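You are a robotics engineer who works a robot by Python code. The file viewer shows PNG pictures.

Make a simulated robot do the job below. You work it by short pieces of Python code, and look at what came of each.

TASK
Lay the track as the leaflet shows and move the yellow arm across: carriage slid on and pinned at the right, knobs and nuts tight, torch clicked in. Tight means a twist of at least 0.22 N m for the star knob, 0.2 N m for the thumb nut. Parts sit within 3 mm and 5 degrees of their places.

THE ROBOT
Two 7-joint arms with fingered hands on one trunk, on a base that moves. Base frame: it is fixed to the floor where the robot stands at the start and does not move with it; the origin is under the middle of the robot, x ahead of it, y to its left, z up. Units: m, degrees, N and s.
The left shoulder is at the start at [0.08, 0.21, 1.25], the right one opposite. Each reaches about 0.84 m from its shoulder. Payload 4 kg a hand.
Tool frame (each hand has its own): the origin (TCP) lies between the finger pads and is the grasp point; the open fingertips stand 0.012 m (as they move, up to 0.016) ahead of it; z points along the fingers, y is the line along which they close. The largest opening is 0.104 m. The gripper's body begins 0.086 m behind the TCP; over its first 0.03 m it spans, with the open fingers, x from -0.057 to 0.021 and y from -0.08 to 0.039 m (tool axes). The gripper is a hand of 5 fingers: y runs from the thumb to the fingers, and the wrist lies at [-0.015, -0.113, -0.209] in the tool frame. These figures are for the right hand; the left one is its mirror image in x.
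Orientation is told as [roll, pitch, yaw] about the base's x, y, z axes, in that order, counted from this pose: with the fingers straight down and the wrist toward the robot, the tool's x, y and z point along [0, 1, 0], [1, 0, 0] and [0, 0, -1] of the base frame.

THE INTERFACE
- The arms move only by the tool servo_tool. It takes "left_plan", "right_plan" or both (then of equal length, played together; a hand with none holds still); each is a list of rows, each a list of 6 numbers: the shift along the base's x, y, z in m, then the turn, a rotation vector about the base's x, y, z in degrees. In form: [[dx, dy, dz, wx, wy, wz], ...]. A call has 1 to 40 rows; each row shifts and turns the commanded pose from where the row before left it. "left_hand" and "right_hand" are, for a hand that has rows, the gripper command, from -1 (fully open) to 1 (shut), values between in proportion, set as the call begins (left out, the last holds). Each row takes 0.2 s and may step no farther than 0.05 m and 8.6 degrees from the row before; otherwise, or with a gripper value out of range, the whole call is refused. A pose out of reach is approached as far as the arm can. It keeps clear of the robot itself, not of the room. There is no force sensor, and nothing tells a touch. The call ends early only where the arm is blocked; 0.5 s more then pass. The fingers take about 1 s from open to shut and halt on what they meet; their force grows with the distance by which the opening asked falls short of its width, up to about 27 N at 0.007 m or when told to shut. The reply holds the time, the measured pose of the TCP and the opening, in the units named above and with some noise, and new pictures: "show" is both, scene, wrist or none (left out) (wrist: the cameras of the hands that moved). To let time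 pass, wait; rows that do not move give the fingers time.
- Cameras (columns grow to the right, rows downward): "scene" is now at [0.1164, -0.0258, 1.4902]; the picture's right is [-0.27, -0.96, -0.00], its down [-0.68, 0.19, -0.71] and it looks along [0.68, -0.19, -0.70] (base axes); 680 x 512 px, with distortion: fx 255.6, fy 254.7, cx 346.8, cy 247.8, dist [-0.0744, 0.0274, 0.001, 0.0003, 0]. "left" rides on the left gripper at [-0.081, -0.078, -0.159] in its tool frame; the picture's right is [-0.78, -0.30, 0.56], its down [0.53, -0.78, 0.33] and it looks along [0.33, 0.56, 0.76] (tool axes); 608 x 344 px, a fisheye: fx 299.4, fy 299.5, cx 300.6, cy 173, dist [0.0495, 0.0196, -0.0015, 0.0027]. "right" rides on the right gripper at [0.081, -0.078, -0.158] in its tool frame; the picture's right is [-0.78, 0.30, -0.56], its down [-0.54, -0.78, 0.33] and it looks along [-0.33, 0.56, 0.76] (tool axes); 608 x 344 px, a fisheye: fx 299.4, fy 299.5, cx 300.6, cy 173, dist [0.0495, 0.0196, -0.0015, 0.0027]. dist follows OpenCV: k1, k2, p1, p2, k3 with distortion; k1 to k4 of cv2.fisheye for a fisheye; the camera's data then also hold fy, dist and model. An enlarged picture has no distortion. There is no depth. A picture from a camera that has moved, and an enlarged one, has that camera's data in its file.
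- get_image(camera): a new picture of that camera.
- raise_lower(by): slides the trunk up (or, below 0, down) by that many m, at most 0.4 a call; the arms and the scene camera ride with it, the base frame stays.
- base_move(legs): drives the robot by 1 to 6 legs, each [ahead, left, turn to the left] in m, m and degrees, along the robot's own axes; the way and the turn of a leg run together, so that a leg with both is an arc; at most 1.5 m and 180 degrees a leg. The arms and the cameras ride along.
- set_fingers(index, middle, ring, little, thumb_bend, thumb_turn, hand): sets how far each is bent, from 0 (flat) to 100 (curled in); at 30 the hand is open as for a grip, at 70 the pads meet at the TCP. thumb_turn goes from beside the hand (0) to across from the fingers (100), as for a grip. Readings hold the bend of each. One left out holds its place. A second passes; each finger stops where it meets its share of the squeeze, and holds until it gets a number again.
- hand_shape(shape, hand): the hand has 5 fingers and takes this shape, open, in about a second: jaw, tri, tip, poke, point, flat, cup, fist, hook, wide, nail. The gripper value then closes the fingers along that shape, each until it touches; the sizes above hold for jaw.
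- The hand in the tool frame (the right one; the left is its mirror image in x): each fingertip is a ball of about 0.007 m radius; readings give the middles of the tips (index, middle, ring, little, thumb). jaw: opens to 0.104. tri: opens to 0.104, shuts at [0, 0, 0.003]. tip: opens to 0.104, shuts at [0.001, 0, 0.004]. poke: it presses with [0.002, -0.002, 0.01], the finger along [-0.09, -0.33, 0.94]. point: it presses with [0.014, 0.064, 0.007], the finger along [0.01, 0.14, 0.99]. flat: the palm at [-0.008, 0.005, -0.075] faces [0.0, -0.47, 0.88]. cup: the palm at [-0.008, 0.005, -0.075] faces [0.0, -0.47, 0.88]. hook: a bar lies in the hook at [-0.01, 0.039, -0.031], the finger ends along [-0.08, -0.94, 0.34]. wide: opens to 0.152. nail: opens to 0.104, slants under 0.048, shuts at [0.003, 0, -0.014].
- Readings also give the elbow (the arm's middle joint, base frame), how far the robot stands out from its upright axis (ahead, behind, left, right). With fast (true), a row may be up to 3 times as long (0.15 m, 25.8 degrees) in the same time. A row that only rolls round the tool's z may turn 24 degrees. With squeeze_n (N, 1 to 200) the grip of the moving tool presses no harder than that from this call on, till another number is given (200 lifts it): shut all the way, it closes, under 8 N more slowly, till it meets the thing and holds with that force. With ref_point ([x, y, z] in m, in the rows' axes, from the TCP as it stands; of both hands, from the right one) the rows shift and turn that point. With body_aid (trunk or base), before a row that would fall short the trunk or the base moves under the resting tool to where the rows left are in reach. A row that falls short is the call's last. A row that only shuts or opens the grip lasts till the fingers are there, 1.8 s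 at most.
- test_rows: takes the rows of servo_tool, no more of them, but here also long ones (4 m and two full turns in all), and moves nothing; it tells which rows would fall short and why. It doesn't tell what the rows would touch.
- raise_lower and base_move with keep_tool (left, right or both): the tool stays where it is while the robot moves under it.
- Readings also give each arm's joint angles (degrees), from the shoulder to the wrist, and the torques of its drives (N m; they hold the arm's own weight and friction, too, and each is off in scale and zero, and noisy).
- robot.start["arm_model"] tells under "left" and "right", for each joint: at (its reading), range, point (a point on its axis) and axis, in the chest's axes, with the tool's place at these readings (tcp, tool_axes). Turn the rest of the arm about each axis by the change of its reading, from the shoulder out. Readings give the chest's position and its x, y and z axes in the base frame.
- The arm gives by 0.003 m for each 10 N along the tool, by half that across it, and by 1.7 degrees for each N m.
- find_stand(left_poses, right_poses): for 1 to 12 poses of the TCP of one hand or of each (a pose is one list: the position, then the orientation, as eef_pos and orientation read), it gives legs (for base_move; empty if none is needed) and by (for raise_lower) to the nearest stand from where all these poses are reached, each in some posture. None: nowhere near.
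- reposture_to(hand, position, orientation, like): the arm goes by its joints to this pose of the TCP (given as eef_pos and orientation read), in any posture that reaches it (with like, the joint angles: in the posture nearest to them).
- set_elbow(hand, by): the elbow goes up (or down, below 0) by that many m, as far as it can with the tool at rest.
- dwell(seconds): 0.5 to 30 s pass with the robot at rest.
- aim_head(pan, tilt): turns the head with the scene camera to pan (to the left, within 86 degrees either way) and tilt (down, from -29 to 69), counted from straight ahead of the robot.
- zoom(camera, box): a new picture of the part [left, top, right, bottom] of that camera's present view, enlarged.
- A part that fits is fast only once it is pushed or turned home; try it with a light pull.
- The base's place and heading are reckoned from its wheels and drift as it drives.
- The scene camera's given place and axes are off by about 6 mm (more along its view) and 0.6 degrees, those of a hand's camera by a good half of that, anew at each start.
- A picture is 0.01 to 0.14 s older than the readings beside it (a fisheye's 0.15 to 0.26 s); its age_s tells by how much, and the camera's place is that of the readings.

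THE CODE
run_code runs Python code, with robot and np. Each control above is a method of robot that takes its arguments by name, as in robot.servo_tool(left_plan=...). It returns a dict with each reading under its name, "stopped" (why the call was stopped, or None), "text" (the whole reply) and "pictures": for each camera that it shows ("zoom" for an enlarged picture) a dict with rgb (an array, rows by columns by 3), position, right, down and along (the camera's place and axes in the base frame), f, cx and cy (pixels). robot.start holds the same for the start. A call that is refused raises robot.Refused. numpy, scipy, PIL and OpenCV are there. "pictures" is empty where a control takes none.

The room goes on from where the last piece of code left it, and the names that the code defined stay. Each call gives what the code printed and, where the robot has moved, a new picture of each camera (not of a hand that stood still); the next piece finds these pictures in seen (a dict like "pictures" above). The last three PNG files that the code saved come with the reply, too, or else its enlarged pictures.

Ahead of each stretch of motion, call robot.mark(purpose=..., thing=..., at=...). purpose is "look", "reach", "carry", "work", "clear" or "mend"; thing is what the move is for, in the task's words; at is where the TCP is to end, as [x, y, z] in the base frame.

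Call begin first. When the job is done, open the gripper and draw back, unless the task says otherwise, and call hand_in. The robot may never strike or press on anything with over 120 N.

Request:
begin()

```text
The code runs in /workdir/runs/start0.
t: 0.0
left_eef_pos: [0.5666, -0.0526, 1.2235]
left_orientation: [0.1, 0.1, 0.0]
left_width: 0.1038
left_shape: jaw
left_bend: [30.0, 30.0, 30.0, 30.0, 30.0, 97.0]
left_fingertips: [[-0.0059, 0.0581, 0.0032], [0.0102, 0.0591, 0.0028], [0.028, 0.0597, 0.0008], [0.0429, 0.0573, -0.0192], [0.0003, -0.0586, 0.0024]]
left_joint angles: [-23.5, 80.8, -16.9, 66.6, -1.7, -114.2, 30.1]
left_joint torques: [0.95, 12.63, 0.62, 4.1, -0.43, 0.85, -0.24]
left_elbow: [0.3509, 0.0992, 1.1826]
right_eef_pos: [0.3831, -0.3784, 1.138]
right_orientation: [0.2, 0.1, 0.0]
right_width: 0.1036
right_shape: jaw
right_bend: [30.0, 30.0, 30.0, 30.0, 30.0, 97.0]
right_fingertips: [[0.0057, 0.0583, 0.003], [-0.0112, 0.0586, 0.0039], [-0.0275, 0.0588, 0.0004], [-0.043, 0.0565, -0.0192], [-0.0003, -0.0583, 0.0023]]
right_joint angles: [73.5, 59.4, -32.4, 117.4, 63.5, -115.4, 9.5]
right_joint torques: [-0.1, 8.94, 2.25, 1.25, 0.19, 0.68, 0.12]
right_elbow: [0.1391, -0.4527, 1.0824]
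trunk travel left (down, up): [-0.625, 0.215]
robot x, y, heading: [0.0003, 0.0005, 0.1]
stands out: [0.642, 0.27, 0.293, 0.524]
chest position: [0.0028, -0.0016, 1.2493]
chest axes: [[1.0, 0.0, -0.0025], [0.0, 1.0, 0.0016], [0.0025, -0.0016, 1.0]]
head pan, tilt: [-15.9, 44.5]
at 0 s; pictures: scene, right, left
```

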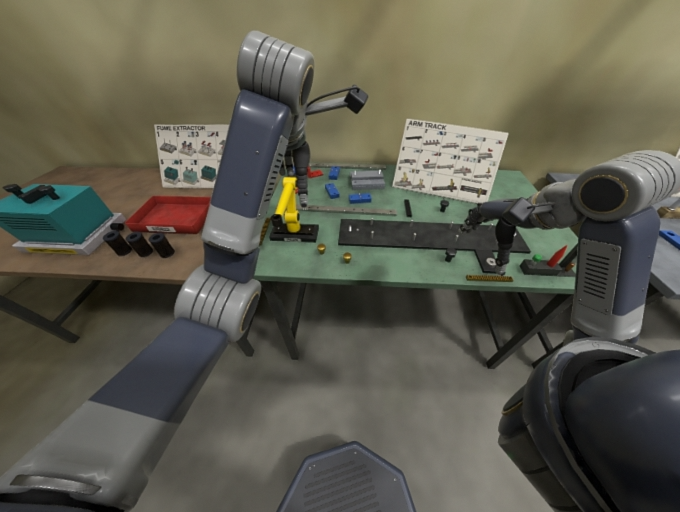

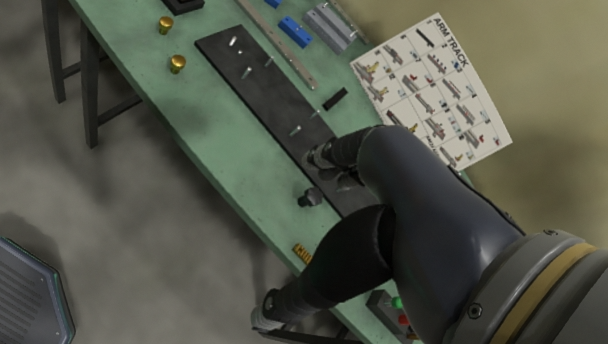

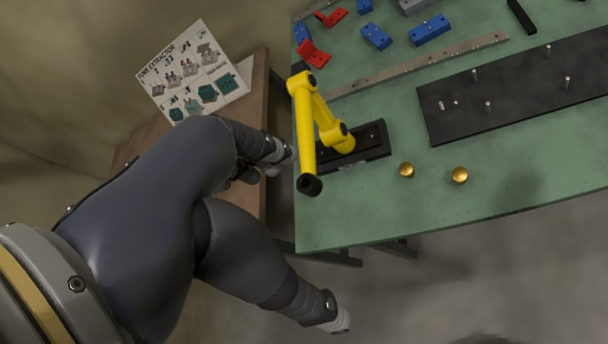

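```python
from PIL import Image
import cv2
print(robot.start.keys())
def save(p,name): Image.fromarray(p['rgb']).save(name)
z=robot.zoom(camera='scene',box=[385,110,515,210]); print(z.keys()); p=z['pictures']['zoom']; print({k:(v if k!='rgb' else v.shape) for k,v in p.items()}); save(p,'z1.png')
z=robot.zoom(camera='scene',box=[260,150,430,280]); save(z['pictures']['zoom'],'z2.png')
z=robot.zoom(camera='scene',box=[420,170,590,300]); save(z['pictures']['zoom'],'z3.png')
print({k:(v if k!='rgb' else v.shape) for k,v in robot.start['pictures']['scene'].items()})
print(robot.start['arm_model'])
```

```text
dict_keys(['stopped', 'text', 't', 'left_eef_pos', 'left_orientation', 'left_width', 'left_shape', 'left_bend', 'left_fingertips', 'left_joint angles', 'left_joint torques', 'left_elbow', 'right_eef_pos', 'right_orientation', 'right_width', 'right_shape', 'right_bend', 'right_fingertips', 'right_joint angles', 'right_joint torques', 'right_elbow', 'trunk travel left (down, up)', 'robot x, y, heading', 'stands out', 'chest position', 'chest axes', 'head pan, tilt', 'pictures', 'arm_model'])
dict_keys(['stopped', 'text', '4.82 times; it has an f, cx and cy of its own', 'pictures'])
{'position': array([ 0.1164, -0.0258,  1.4902]), 'right': array([-2.741e-01, -9.617e-01, -8.000e-04]), 'down': array([-0.6763,  0.1934, -0.7108]), 'along': array([ 0.6837, -0.1943, -0.7034]), 'f': 1231.2, 'cx': -175.2, 'cy': 696.7, 'age_s': 0.045, 'rgb': (513, 680, 3)}
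{'position': array([ 0.1164, -0.0258,  1.4902]), 'right': array([-2.741e-01, -9.617e-01, -8.000e-04]), 'down': array([-0.6763,  0.1934, -0.7108]), 'along': array([ 0.6837, -0.1943, -0.7034]), 'f': 255.6, 'cx': 346.8, 'cy': 247.8, 'fy': 254.7, 'dist': array([-0.0744,  0.0274,  0.001 ,  0.0003,  0.    ]), 'model': 'radial', 'age_s': 0.045, 'rgb': (512, 680, 3)}
{'left': {'at': [-23.53, 80.85, -16.91, 66.56, -1.67, -114.24, 30.12], 'range': [[-107.0, 107.0], [-66.0, 124.0], [-147.0, 147.0], [2.0, 147.0], [-164.0, 164.0], [-115.0, 115.0], [-172.0, 172.0]], 'point': [[0.0767, 0.2121, 0.07], [0.0768, 0.212, 0.0], [0.1583, 0.1765, -0.0141], [0.3481, 0.1002, -0.0658], [0.3681, 0.061, 0.0219], [0.4455, -0.032, 0.1861], [0.4879, -0.0321, 0.1304]], 'axis': [[-0.0025, 0.0016, 1.0], [-0.3992, -0.9169, 0.0004], [-0.9056, 0.3944, 0.1562], [-0.4237, -0.8592, -0.2869], [-0.3795, 0.456, -0.805], [-0.3996, -0.8656, -0.3019], [-0.6051, 0.0016, 0.7962]], 'slides': [False, False, False, False, False, False, False], 'tcp': [0.5598, -0.0474, -0.0226], 'tool_axes': [[0.0, 1.0, -0.0021], [1.0, 0.0, 0.0041], [0.0041, -0.0021, -1.0]]}, 'right': {'at': [73.46, 59.35, -32.43, 117.41, 63.53, -115.39, 9.46], 'range': [[-107.0, 107.0], [-66.0, 124.0], [-147.0, 147.0], [2.0, 147.0], [-164.0, 164.0], [-115.0, 115.0], [-172.0, 172.0]], 'point': [[0.0767, -0.2079, 0.0706], [0.0768, -0.208, 0.0006], [0.099, -0.2823, -0.0451], [0.138, -0.4505, -0.1663], [0.171, -0.4191, -0.0795], [0.2629, -0.3884, 0.1001], [0.3052, -0.3885, 0.0443]], 'axis': [[0.0025, -0.0016, -1.0], [-0.9586, -0.2847, -0.002], [0.2462, -0.8255, -0.5078], [-0.7324, -0.5016, 0.4603], [0.4502, 0.1504, 0.8802], [0.1308, -0.9862, 0.1016], [0.605, -0.0018, -0.7962]], 'slides': [False, False, False, False, False, False, False], 'tcp': [0.3772, -0.3738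, -0.1087], 'tool_axes': [[0.0001, 1.0, -0.0022], [1.0, 0.0, 0.004], [0.004, -0.0022, -1.0]]}}
at 0 s; pictures: z1.png, z2.png, z3.png
```

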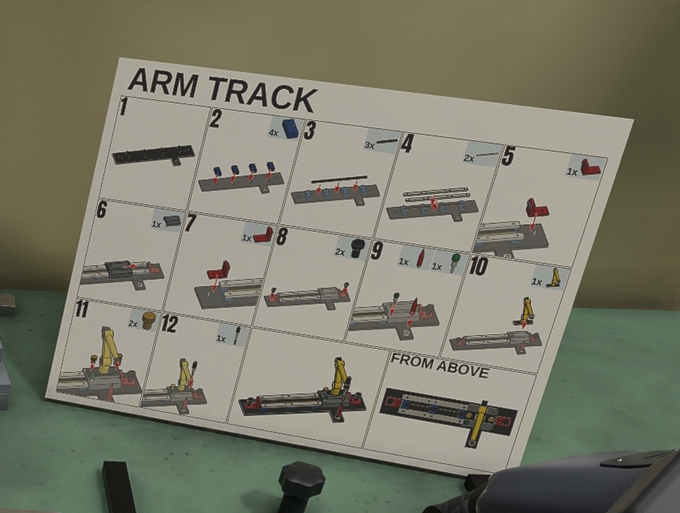

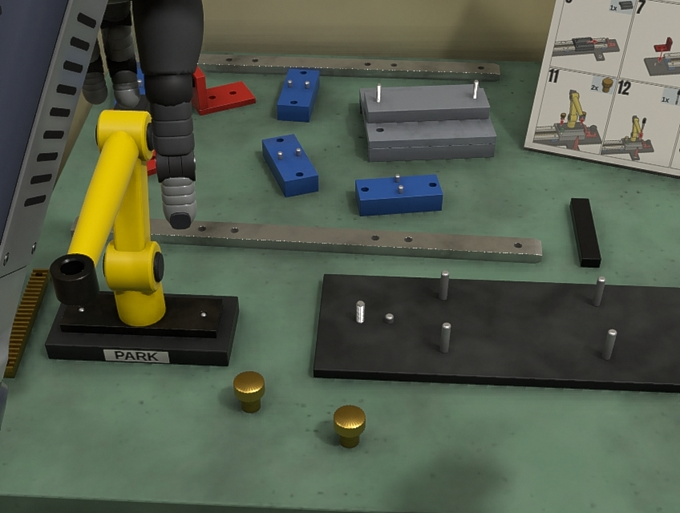

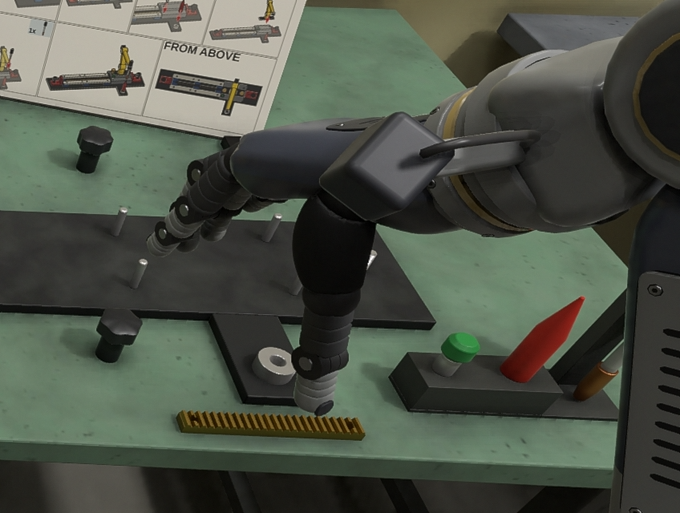

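```python
def Z(cam,box,name=None,scale=1):
    z=robot.zoom(camera=cam,box=[float(b) for b in box]); p=z['pictures']['zoom']
    if name:
        im=Image.fromarray(p['rgb'])
        if scale!=1: im=im.resize((int(im.width*scale),int(im.height*scale)),Image.LANCZOS)
        im.save(name)
    return p
Z('scene',[395,125,455,170],'z1.png',1.5)
Z('scene',[450,130,510,175],'z2.png',1.5)
Z('scene',[390,160,500,205],'z3.png',2)
```

```text
at 0 s; pictures: z1.png, z2.png, z3.png
```

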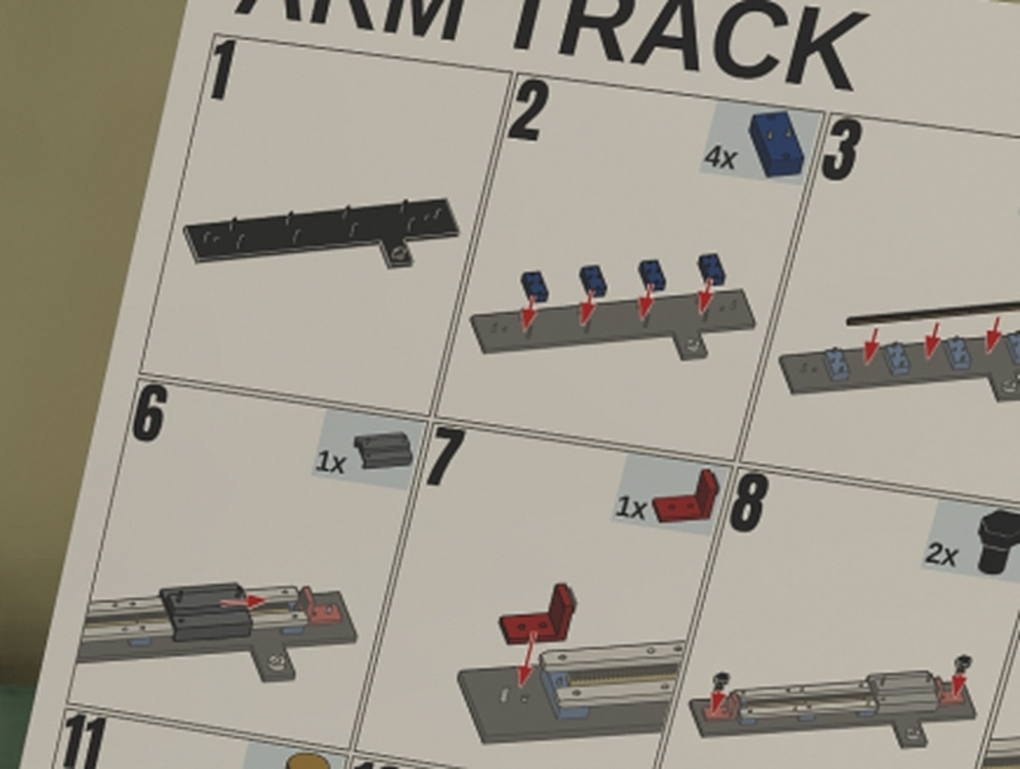

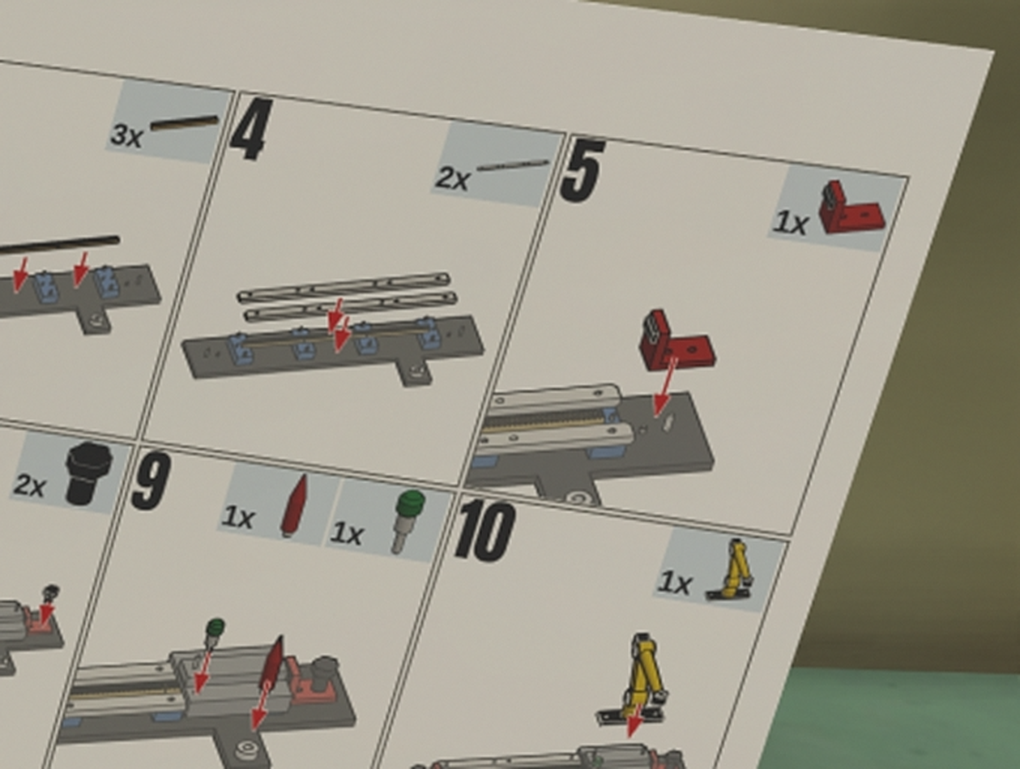

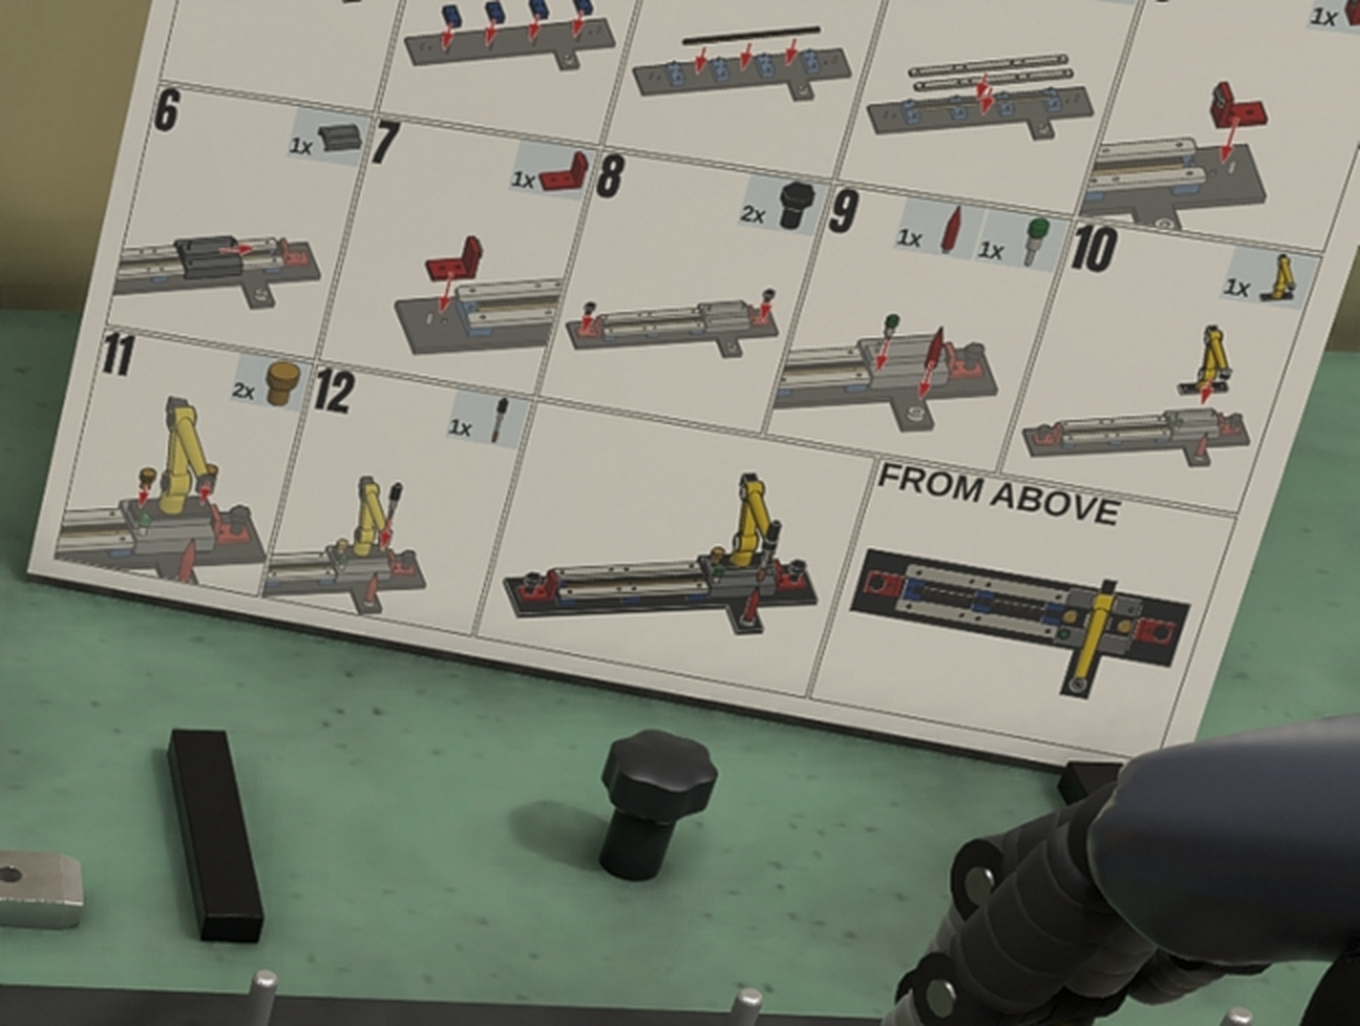

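```python
def ray(p,uv):
    uv=np.array(uv,float).reshape(-1,1,2)
    fy=p.get('fy',p['f'])
    K=np.array([[p['f'],0,p['cx']],[0,fy,p['cy']],[0,0,1.]])
    if p.get('dist') is not None and 'model' in p:
        if p['model']=='radial': n=cv2.undistortPointsIter(uv,K,np.array(p['dist'],float),None,None,(3,100,1e-9))
        else: n=cv2.fisheye.undistortPoints(uv,K,np.array(p['dist'],float)[:4])
        n=n.reshape(-1,2)
    else:
        n=(uv.reshape(-1,2)-[p['cx'],p['cy']])/[p['f'],fy]
    d=n[:,:1]*p['right']+n[:,1:]*p['down']+p['along']
    return d/np.linalg.norm(d,axis=1,keepdims=True)
def onz(p,uv,z):
    d=ray(p,uv); o=np.array(p['position'])
    r=o+d*((z-o[2])/d[:,2:3])
    return r[0] if len(r)==1 else r
def tri(*obs):
    A=np.zeros((3,3));b=np.zeros(3);L=[]
    for p,uv in obs:
        d=ray(p,uv)[0];o=np.array(p['position']);M=np.eye(3)-np.outer(d,d);A+=M;b+=M@o;L.append((M,o))
    x=np.linalg.solve(A,b)
    return x,[round(float(np.linalg.norm(M@(x-o))),4) for M,o in L]
def proj(p,X):
    X=np.array(X,float).reshape(-1,3)-p['position']
    c=np.stack([X@p['right'],X@p['down'],X@p['along']],1)
    fy=p.get('fy',p['f'])
    K=np.array([[p['f'],0,p['cx']],[0,fy,p['cy']],[0,0,1.]])
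    if p.get('dist') is not None and 'model' in p:
        if p['model']=='radial': uv=cv2.projectPoints(c.reshape(-1,1,3),np.zeros(3),np.zeros(3),K,np.array(p['dist'],float))[0]
        else: uv=cv2.fisheye.projectPoints(c.reshape(-1,1,3),np.zeros(3),np.zeros(3),K,np.array(p['dist'],float)[:4])[0]
        uv=uv.reshape(-1,2)
    else: uv=c[:,:2]/c[:,2:]*[p['f'],fy]+[p['cx'],p['cy']]
    return uv[0] if len(uv)==1 else uv
np.set_printoptions(precision=4,suppress=True,linewidth=160)
S0=robot.start['pictures']
zl1=Z('left',[280,0,470,107],'z1.png',1.6)
zl2=Z('left',[400,10,608,200],'z2.png',1.6)
zr1=Z('right',[150,0,360,170],'z3.png',1.6)
print(zl1['rgb'].shape,zl2['rgb'].shape,zr1['rgb'].shape)
print(tri((S0['scene'],(321.5,247)),(S0['left'],(406,168)),(S0['right'],(165,22))))
print(tri((S0['scene'],(347,256)),(S0['left'],(459,174)),(S0['right'],(177,62))))
```

```text
(608, 608, 3) (608, 608, 3) (608, 608, 3)
(array([ 0.7294, -0.111 ,  0.8797]), [0.0056, 0.0021, 0.0075])
(array([ 0.6666, -0.1838,  0.8777]), [0.0058, 0.0016, 0.0073])
at 0 s; pictures: z1.png, z2.png, z3.png
```

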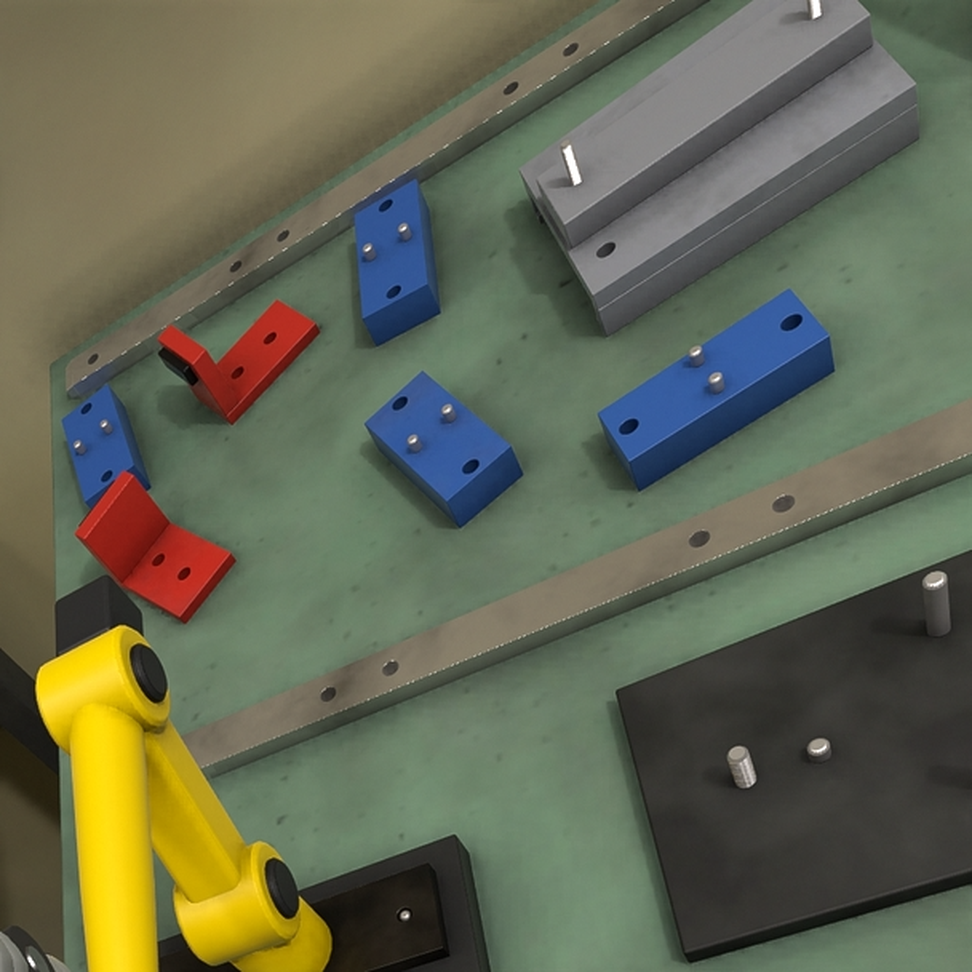

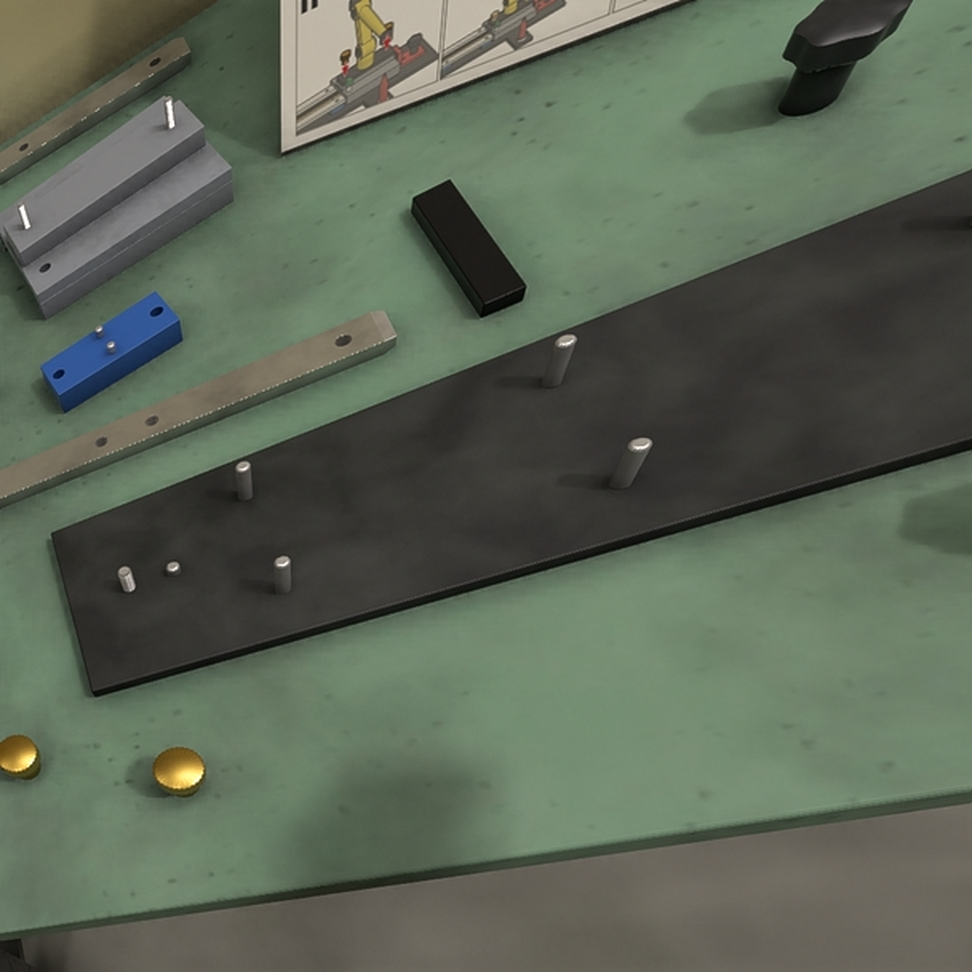

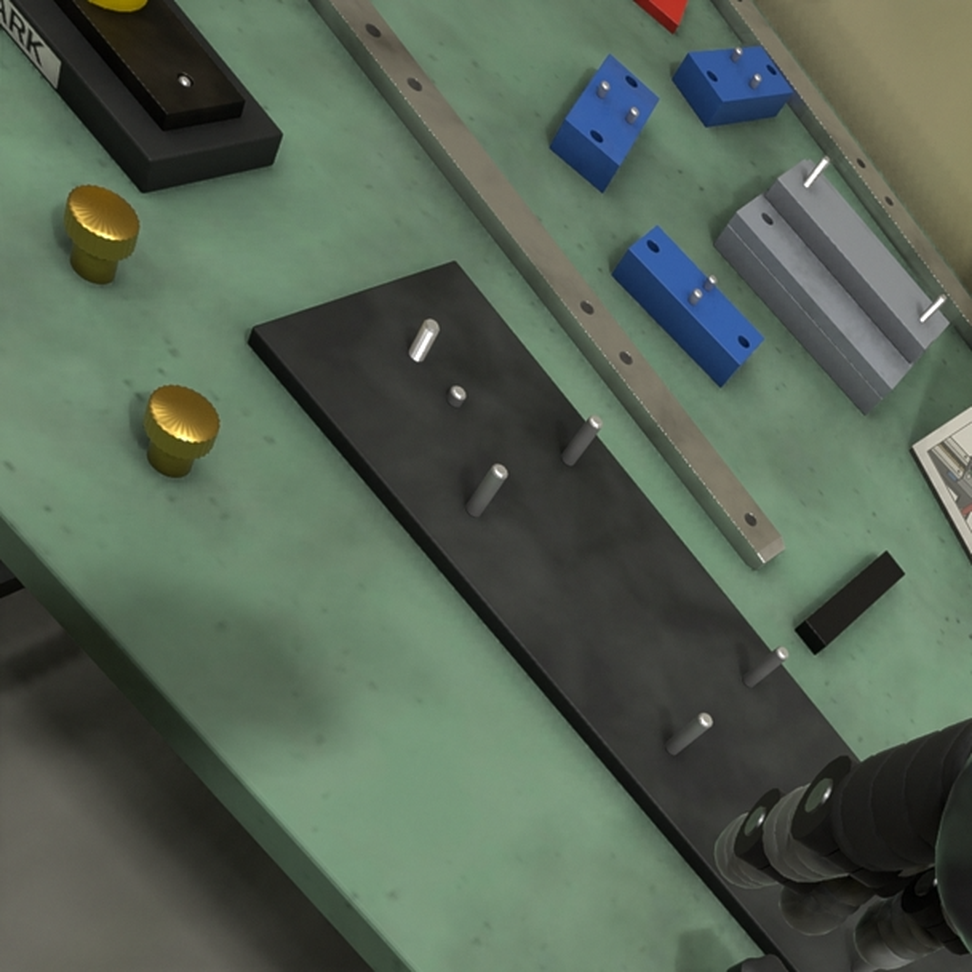

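```python
def sc(uv,s=1.6): return ((np.array(uv,float)+0.5)/s-0.5)
zs2=Z('scene',[260,150,430,280])
F={
'stud top':[(zl1,sc((738,752))),(zr1,sc((432,326))),(zs2,(360,304))],
'dowel top':[(zl1,sc((819,745))),(zr1,sc((458,392))),(zs2,(389.5,316))],
'pin1 far top':[(zl1,sc((935,580))),(zr1,sc((594,423))),(zs2,(445,274))],
'pin1 near top':[(zl2,sc((282,561))),(zr1,sc((500,470))),(zs2,(446,326))],
'pin2 far top':[(zl2,sc((566,342))),(zr1,sc((782,653))),(zs2,(601,279))],
'pin2 near top':[(zl2,sc((640,444))),(zr1,sc((706,719))),(zs2,(611,332))],
'plate FL':[(zl1,sc((617,692))),(zr1,sc((456,261))),(zs2,(324,274))],
'plate NL':[(zl1,sc((686,951))),(zr1,sc((253,328))),(zs2,(314,370))],
'rail hole':[(zl2,sc((344,340))),(zr1,sc((751,519))),(zs2,(518,245))],
'rail hole2':[(zl1,sc((783,503))),(zr1,sc((626,357))),(zs2,(408,239.5))],
'rail hole3':[(zl1,sc((700,538))),(zr1,sc((587,307))),(zs2,(375,238))],
'rail hole4':[(zl1,sc((390,667))),(zr1,sc((414,84))),(zs2,(235,230))],
'rail hole5':[(zl1,sc((328,693))),(zr1,sc((373,31))),(zs2,(204,228))],
'slp hole L':[(zl1,sc((629,426))),(zr1,sc((653,246))),(zs2,(364,189))],
'slp hole R':[(zl1,sc((791,322))),(zr1,sc((743,341))),(zs2,(432,185))],
'slp bottom L':[(zl1,sc((639,490))),(zr1,sc((613,272))),(zs2,(360,215))],
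}
for k,o in F.items(): print(k,tri(*o),tri(*o[:2]))
```

```text
stud top (array([ 0.8035, -0.2344,  0.8831]), [0.0011, 0.0062, 0.0053]) (array([ 0.8079, -0.2346,  0.8739]), [0.003, 0.003])
dowel top (array([ 0.7924, -0.2605,  0.8708]), [0.0011, 0.0065, 0.0055]) (array([ 0.7971, -0.2612,  0.8608]), [0.0031, 0.0031])
pin1 far top (array([ 0.8125, -0.3221,  0.8934]), [0.0017, 0.0066, 0.0052]) (array([ 0.8165, -0.3234,  0.8852]), [0.0037, 0.0037])
pin1 near top (array([ 0.7402, -0.2973,  0.8949]), [0.0015, 0.0054, 0.0043]) (array([ 0.7427, -0.2984,  0.8879]), [0.003, 0.003])
pin2 far top (array([ 0.7615, -0.4621,  0.8967]), [0.0019, 0.0058, 0.0045]) (array([ 0.764 , -0.4651,  0.89  ]), [0.0034, 0.0034])
pin2 near top (array([ 0.6899, -0.4373,  0.8974]), [0.0022, 0.0051, 0.0039]) (array([ 0.6914, -0.44  ,  0.8916]), [0.0031, 0.0031])
plate FL (array([ 0.881 , -0.2193,  0.8623]), [0.0001, 0.0065, 0.0064]) (array([ 0.8876, -0.2192,  0.851 ]), [0.0023, 0.0023])
plate NL (array([ 0.7492, -0.1749,  0.8621]), [0.0008, 0.006, 0.0053]) (array([ 0.7536, -0.1741,  0.8515]), [0.0025, 0.0025])
rail hole (array([ 0.8705, -0.4264,  0.8652]), [0.0017, 0.0065, 0.0053]) (array([ 0.8744, -0.4288,  0.8575]), [0.0037, 0.0037])
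rail hole2 (array([ 0.9129, -0.3191,  0.8632]), [0.0012, 0.0069, 0.0059]) (array([ 0.9185, -0.3203,  0.8539]), [0.0035, 0.0035])
rail hole3 (array([ 0.9251, -0.2866,  0.8629]), [0.0012, 0.007, 0.006]) (array([ 0.9312, -0.2873,  0.8532]), [0.0035, 0.0035])
rail hole4 (array([ 0.9781, -0.1459,  0.8628]), [0.001, 0.0083, 0.0074]) (array([ 0.9907, -0.1434,  0.8474]), [0.0034, 0.0034])
rail hole5 (array([ 0.9888, -0.1139,  0.8639]), [0.0017, 0.0087, 0.0078]) (array([ 1.0054, -0.1095,  0.8454]), [0.0032, 0.0032])
slp hole L (array([ 1.0022, -0.2973,  0.8718]), [0.0011, 0.0076, 0.0069]) (array([ 1.0089, -0.2982,  0.8622]), [0.0038, 0.0038])
slp hole R (array([ 0.9903, -0.3724,  0.8721]), [0.0017, 0.0074, 0.006]) (array([ 0.9957, -0.3739,  0.864 ]), [0.0041, 0.0041])
slp bottom L (array([ 0.9816, -0.2866,  0.8535]), [0.0005, 0.0071, 0.0067]) (array([ 0.9891, -0.2873,  0.8428]), [0.0032, 0.0032])
at 0 s; pictures: 011_zoom.png
```

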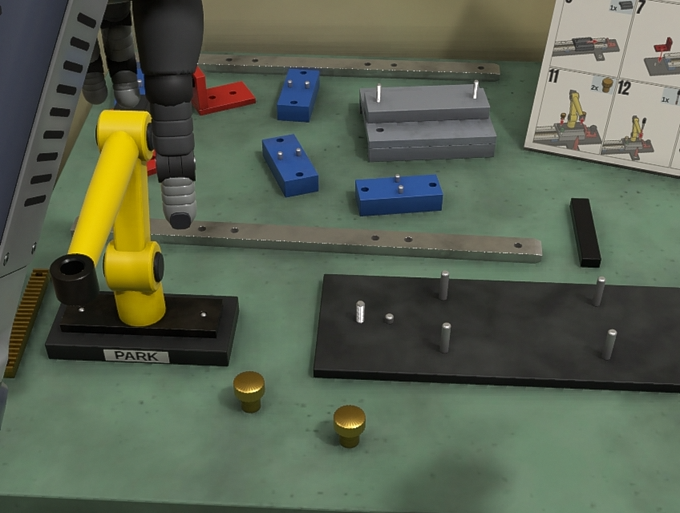

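```python
zr2=Z('right',[260,130,450,344],'z1.png',1.6)
zs4=Z('scene',[490,190,600,290],'z2.png',1.6)
zl3=Z('left',[250,60,420,230],'z3.png',1.6)
```

```text
at 0 s; pictures: z1.png, z2.png, z3.png
```

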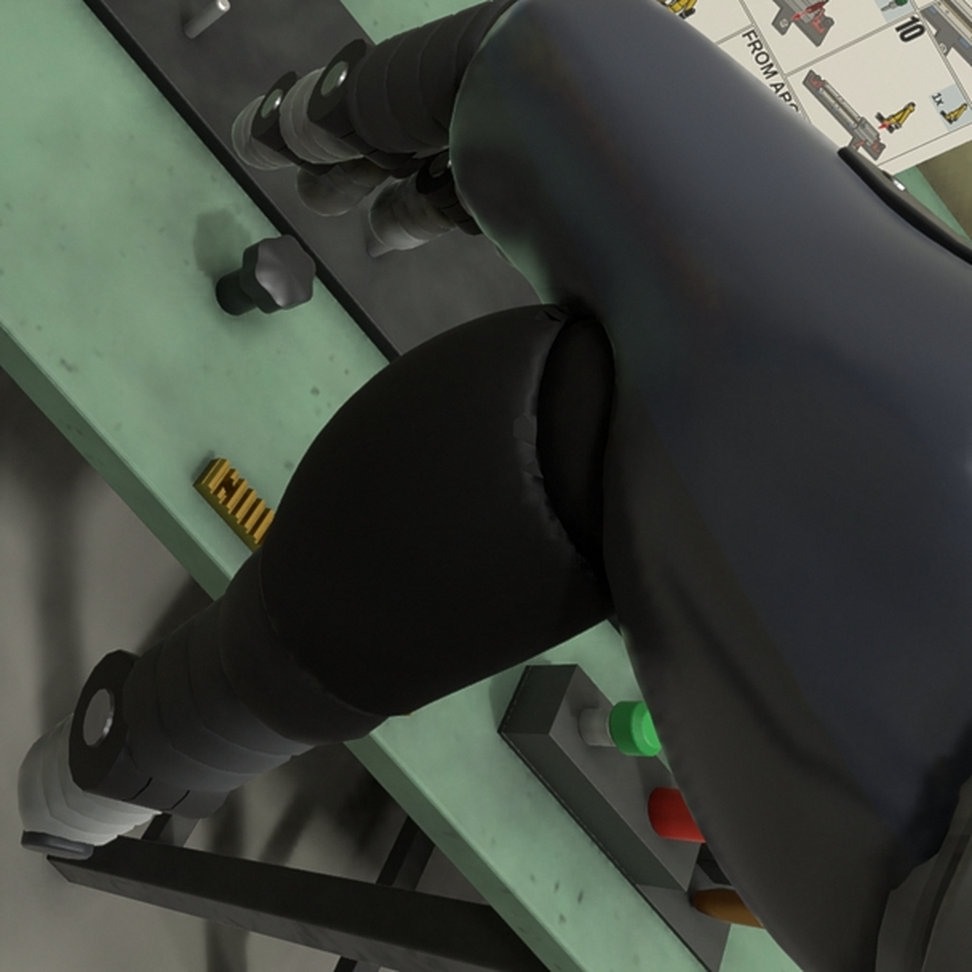

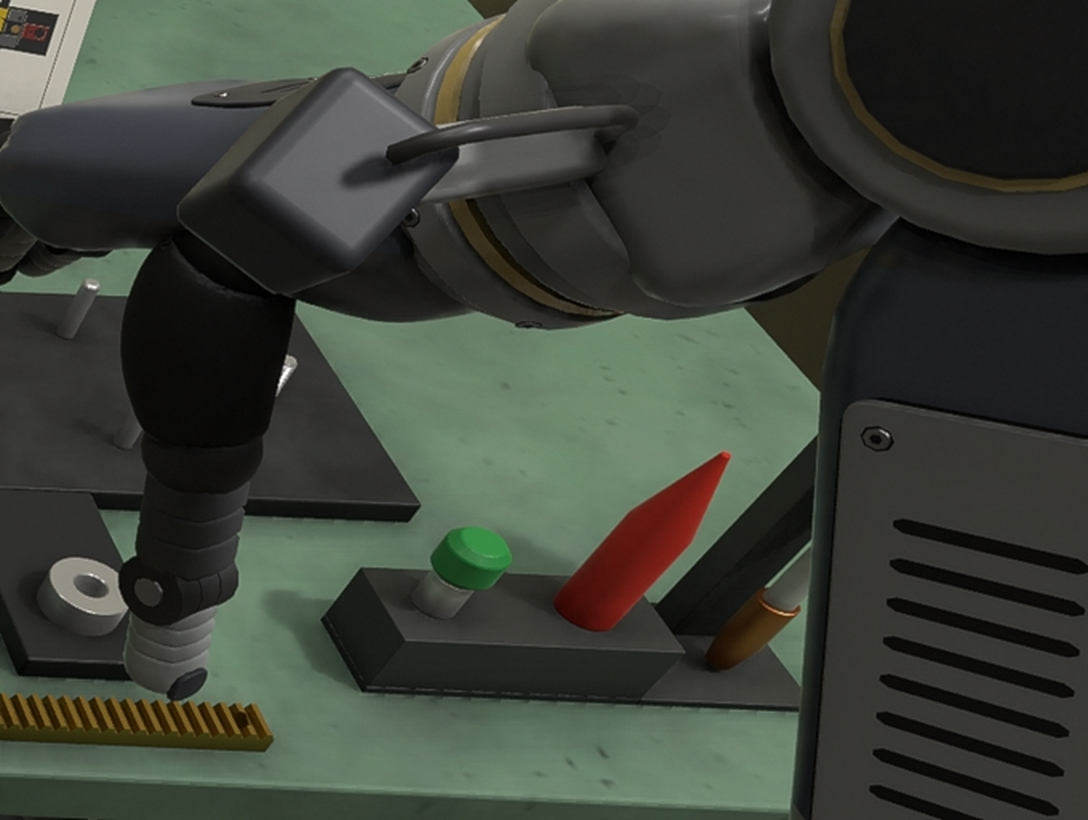

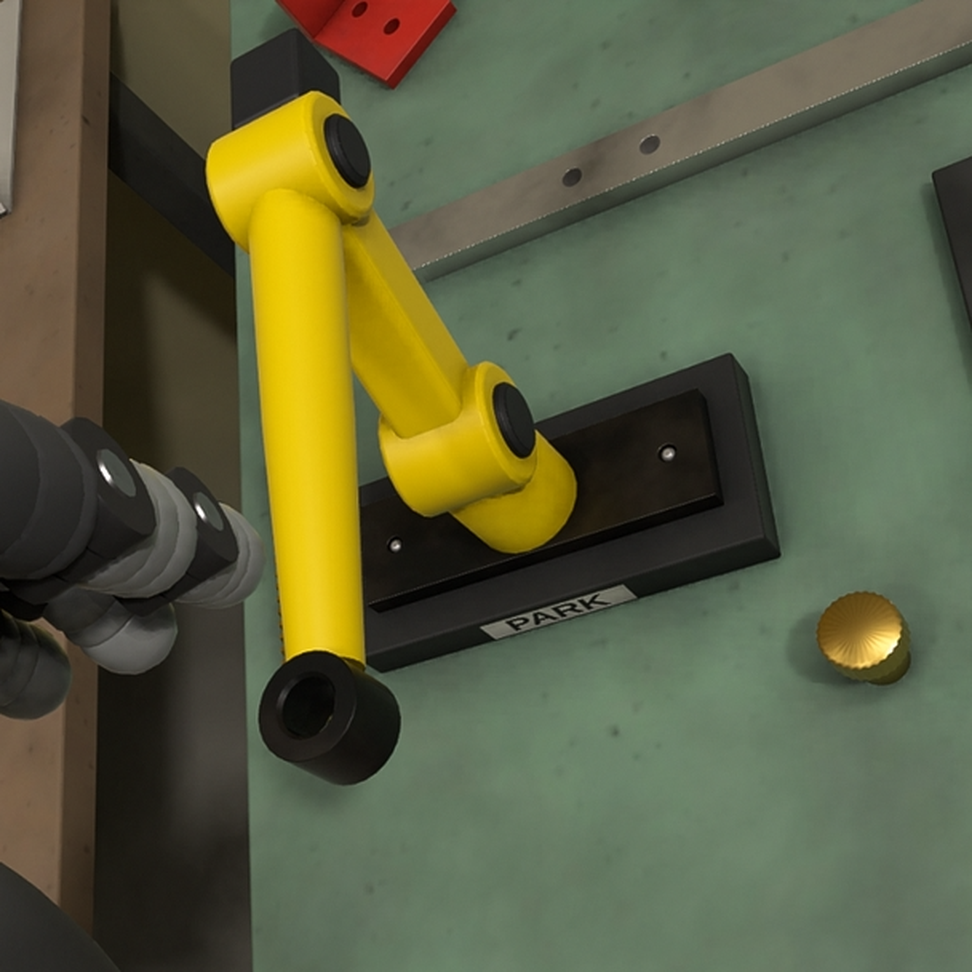

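```python
HD=np.radians(-19.5)
EA=np.array([np.cos(HD),np.sin(HD),0]); EL=np.array([-np.sin(HD),np.cos(HD),0])
def T2B(a,l,z): return a*EA+l*EL+np.array([0,0,z])
def B2T(X): X=np.array(X); return np.array([X@EA,X@EL,X[2]])
def ortho(ps,a0,a1,l0,l1,z,res=0.001,grid=0.05,name=None):
    A=np.arange(a1,a0,-res);L=np.arange(l1,l0,-res)
    LL,AA=np.meshgrid(L,A)
    X=AA[...,None]*EA+LL[...,None]*EL+np.array([0,0,z])
    out=np.zeros(AA.shape+(3,),np.uint8)
    for p in ps:
        uv=proj(p,X.reshape(-1,3)).reshape(AA.shape+(2,)).astype(np.float32)
        h,w=p['rgb'].shape[:2]
        front=((X-p['position'])@p['along'])>0.02
        m=(uv[...,0]>=0)&(uv[...,0]<w-1)&(uv[...,1]>=0)&(uv[...,1]<h-1)&front
        im=cv2.remap(p['rgb'],uv[...,0],uv[...,1],cv2.INTER_CUBIC)
        out[m]=im[m]
    if grid:
        o2=out.copy()
        for a in np.arange(np.ceil(a0/grid)*grid,a1,grid):
            y=int(round((a1-a)/res)); cv2.line(o2,(0,y),(out.shape[1],y),(255,255,255),1); cv2.putText(out,'%.2f'%a,(2,y-2),0,0.4,(255,255,0),1)
        for l in np.arange(np.ceil(l0/grid)*grid,l1,grid):
            x=int(round((l1-l)/res)); cv2.line(o2,(x,0),(x,out.shape[0]),(255,255,255),1); cv2.putText(out,'%.2f'%l,(x+2,12),0,0.4,(255,255,0),1)
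        out=cv2.addWeighted(out,0.8,o2,0.2,0)
    if name: Image.fromarray(out).save(name)
    return out
ps=[S0['scene']]+[Z('scene',b) for b in ([240,140,410,310],[380,140,550,310],[450,150,620,310])]
o=ortho(ps,0.55,1.4,-0.85,0.5,0.85,name='m.png')
```

```text
at 0 s; pictures: m.png
```

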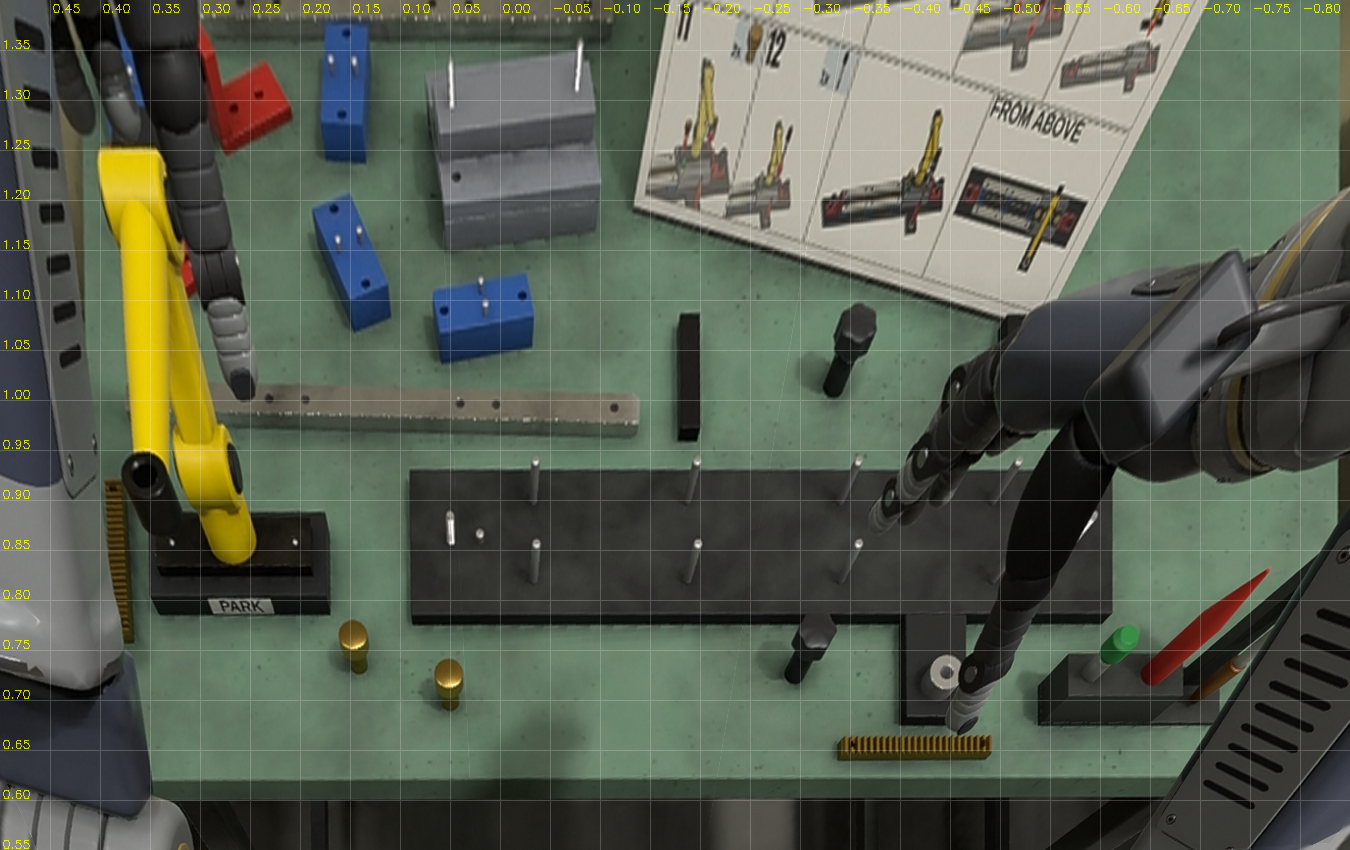

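```python
from scipy.spatial.transform import Rotation as Ro
from scipy.optimize import least_squares
R0=np.array([[0,1,0],[1,0,0],[0,0,-1.]]).T
def ori2R(o): return Ro.from_euler('xyz',o,degrees=True).as_matrix()@R0
def R2ori(R): return Ro.from_matrix(R@R0.T).as_euler('xyz',degrees=True)
AM=robot.start['arm_model']
def fk(h,q,full=False):
    m=AM[h];R=np.eye(3);t=np.zeros(3);pts=[]
    for i in range(7):
        ax=np.array(m['axis'][i]);ax=ax/np.linalg.norm(ax);pt=np.array(m['point'][i])
        pts.append(R@pt+t)
        Ri=Ro.from_rotvec(ax*np.radians(q[i]-m['at'][i])).as_matrix()
        t=R@(pt-Ri@pt)+t;R=R@Ri
    P=R@np.array(m['tcp'])+t;RT=R@np.array(m['tool_axes']).T
    return (P,RT,pts) if full else (P,RT)
for h in ('left','right'):
    P,R,pts=fk(h,robot.start[h+'_joint angles'],True)
    C=np.array(robot.start['chest axes']).T;c=np.array(robot.start['chest position'])
    print(C@P+c,robot.start[h+'_eef_pos'],R2ori(C@R))
    print(np.array(fk(h,[0]*7,True)[2]),fk(h,[0]*7))
for uv in [(297,358),(490,366),(545,355),(251,354),(355,441),(400,470),(310,452)]:
    print(uv,B2T(onz(S0['scene'],uv,0.0)),onz(S0['scene'],uv,0.25))
for a,l in [(1.37,0.15),(1.28,0.38),(1.2,0.0),(1.07,0.0)]:
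  for h in ('left','right'):
    P=T2B(a,l,0.86)
    r=robot.find_stand(**{h+'_poses':[list(P)+[0,0,-19.5]]})
    print(a,l,h,{k:v for k,v in r.items() if k!='pictures'})
zs=Z('scene',[200,250,600,512],'z1.png',1.5)
```

```text
[ 0.5628 -0.0487  1.225 ] [0.5666, -0.0526, 1.2235] [-0.0272 -0.1246  0.0162]
[[ 0.0767  0.2121  0.07  ]
 [ 0.0768  0.212   0.    ]
 [ 0.077   0.2118 -0.09  ]
 [ 0.0575  0.2115 -0.3001]
 [ 0.0777  0.2113 -0.3961]
 [ 0.0782  0.211  -0.6001]
 [ 0.0784  0.2109 -0.6701]] (array([ 0.0435,  0.1957, -0.8355]), array([[-0.0002,  0.8001, -0.5999],
       [ 1.    , -0.0008, -0.0014],
       [-0.0016, -0.5999, -0.8001]]))
[ 0.3797 -0.3757  1.1394] [0.3831, -0.3784, 1.138] [-0.0584 -0.1146 -0.122 ]
[[ 0.0767 -0.2079  0.0706]
 [ 0.0768 -0.2081  0.0006]
 [ 0.0771 -0.2082 -0.0894]
 [ 0.0576 -0.2085 -0.2995]
 [ 0.0778 -0.2087 -0.3954]
 [ 0.0783 -0.209  -0.5995]
 [ 0.0784 -0.2091 -0.6695]] (array([ 0.0436, -0.1943, -0.8349]), array([[ 0.    ,  0.8002, -0.5998],
       [ 1.    , -0.0009, -0.0012],
       [-0.0016, -0.5998, -0.8002]]))
(297, 358) [0.6889 0.3425 0.    ] [0.6551 0.073  0.25  ]
(490, 366) [ 0.7026 -0.7749  0.    ] [ 0.3555 -0.8074  0.25  ]
(545, 355) [ 0.7818 -1.1321  0.    ] [ 0.3183 -1.1097  0.25  ]
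(251, 354) [0.6913 0.6202 0.    ] [0.7342 0.2902 0.25  ]
(355, 441) [ 0.3082 -0.0114  0.    ] [ 0.2581 -0.0989  0.25  ]
(400, 470) [ 0.2112 -0.2184  0.    ] [ 0.1245 -0.2343  0.25  ]
(310, 452) [0.2514 0.1969 0.    ] [0.2714 0.0803 0.25  ]
1.37 0.15 left {'stopped': None, 'text': 'legs: [[0.6, -0.225, 0.0], [0.0, 0.0, -30.0]]\nby: -0.2', 'legs': [[0.6, -0.225, 0.0], [0.0, 0.0, -30.0]], 'by': -0.2}
1.37 0.15 right {'stopped': None, 'text': 'legs: [[0.525, -0.15, 0.0], [0.0, 0.0, 30.0]]\nby: -0.2', 'legs': [[0.525, -0.15, 0.0], [0.0, 0.0, 30.0]], 'by': -0.2}
1.28 0.38 left {'stopped': None, 'text': 'legs: [[0.6, -0.225, 0.0], [0.0, 0.0, -30.0]]\nby: -0.1', 'legs': [[0.6, -0.225, 0.0], [0.0, 0.0, -30.0]], 'by': -0.1}
1.28 0.38 right {'stopped': None, 'text': 'legs: [[0.45, 0.0, 0.0], [0.0, 0.0, 60.0]]\nby: -0.2', 'legs': [[0.45, 0.0, 0.0], [0.0, 0.0, 60.0]], 'by': -0.2}
1.2 0.0 left {'stopped': None, 'text': 'legs: [[0.525, -0.375, 0.0]]\nby: -0.1', 'legs': [[0.525, -0.375, 0.0]], 'by': -0.1}
1.2 0.0 right {'stopped': None, 'text': 'legs: [[0.525, -0.15, 0.0]]\nby: 0.0', 'legs': [[0.525, -0.15, 0.0]], 'by': 0.0}
1.07 0.0 left {'stopped': None, 'text': 'legs: [[0.45, -0.3, 0.0]]\nby: 0.0', 'legs': [[0.45, -0.3, 0.0]], 'by': 0.0}
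1.07 0.0 right {'stopped': None, 'text': 'legs: [[0.375, -0.075, 0.0]]\nby: 0.0', 'legs': [[0.375, -0.075, 0.0]], 'by': 0.0}
at 0 s; pictures: scene, z1.png
```

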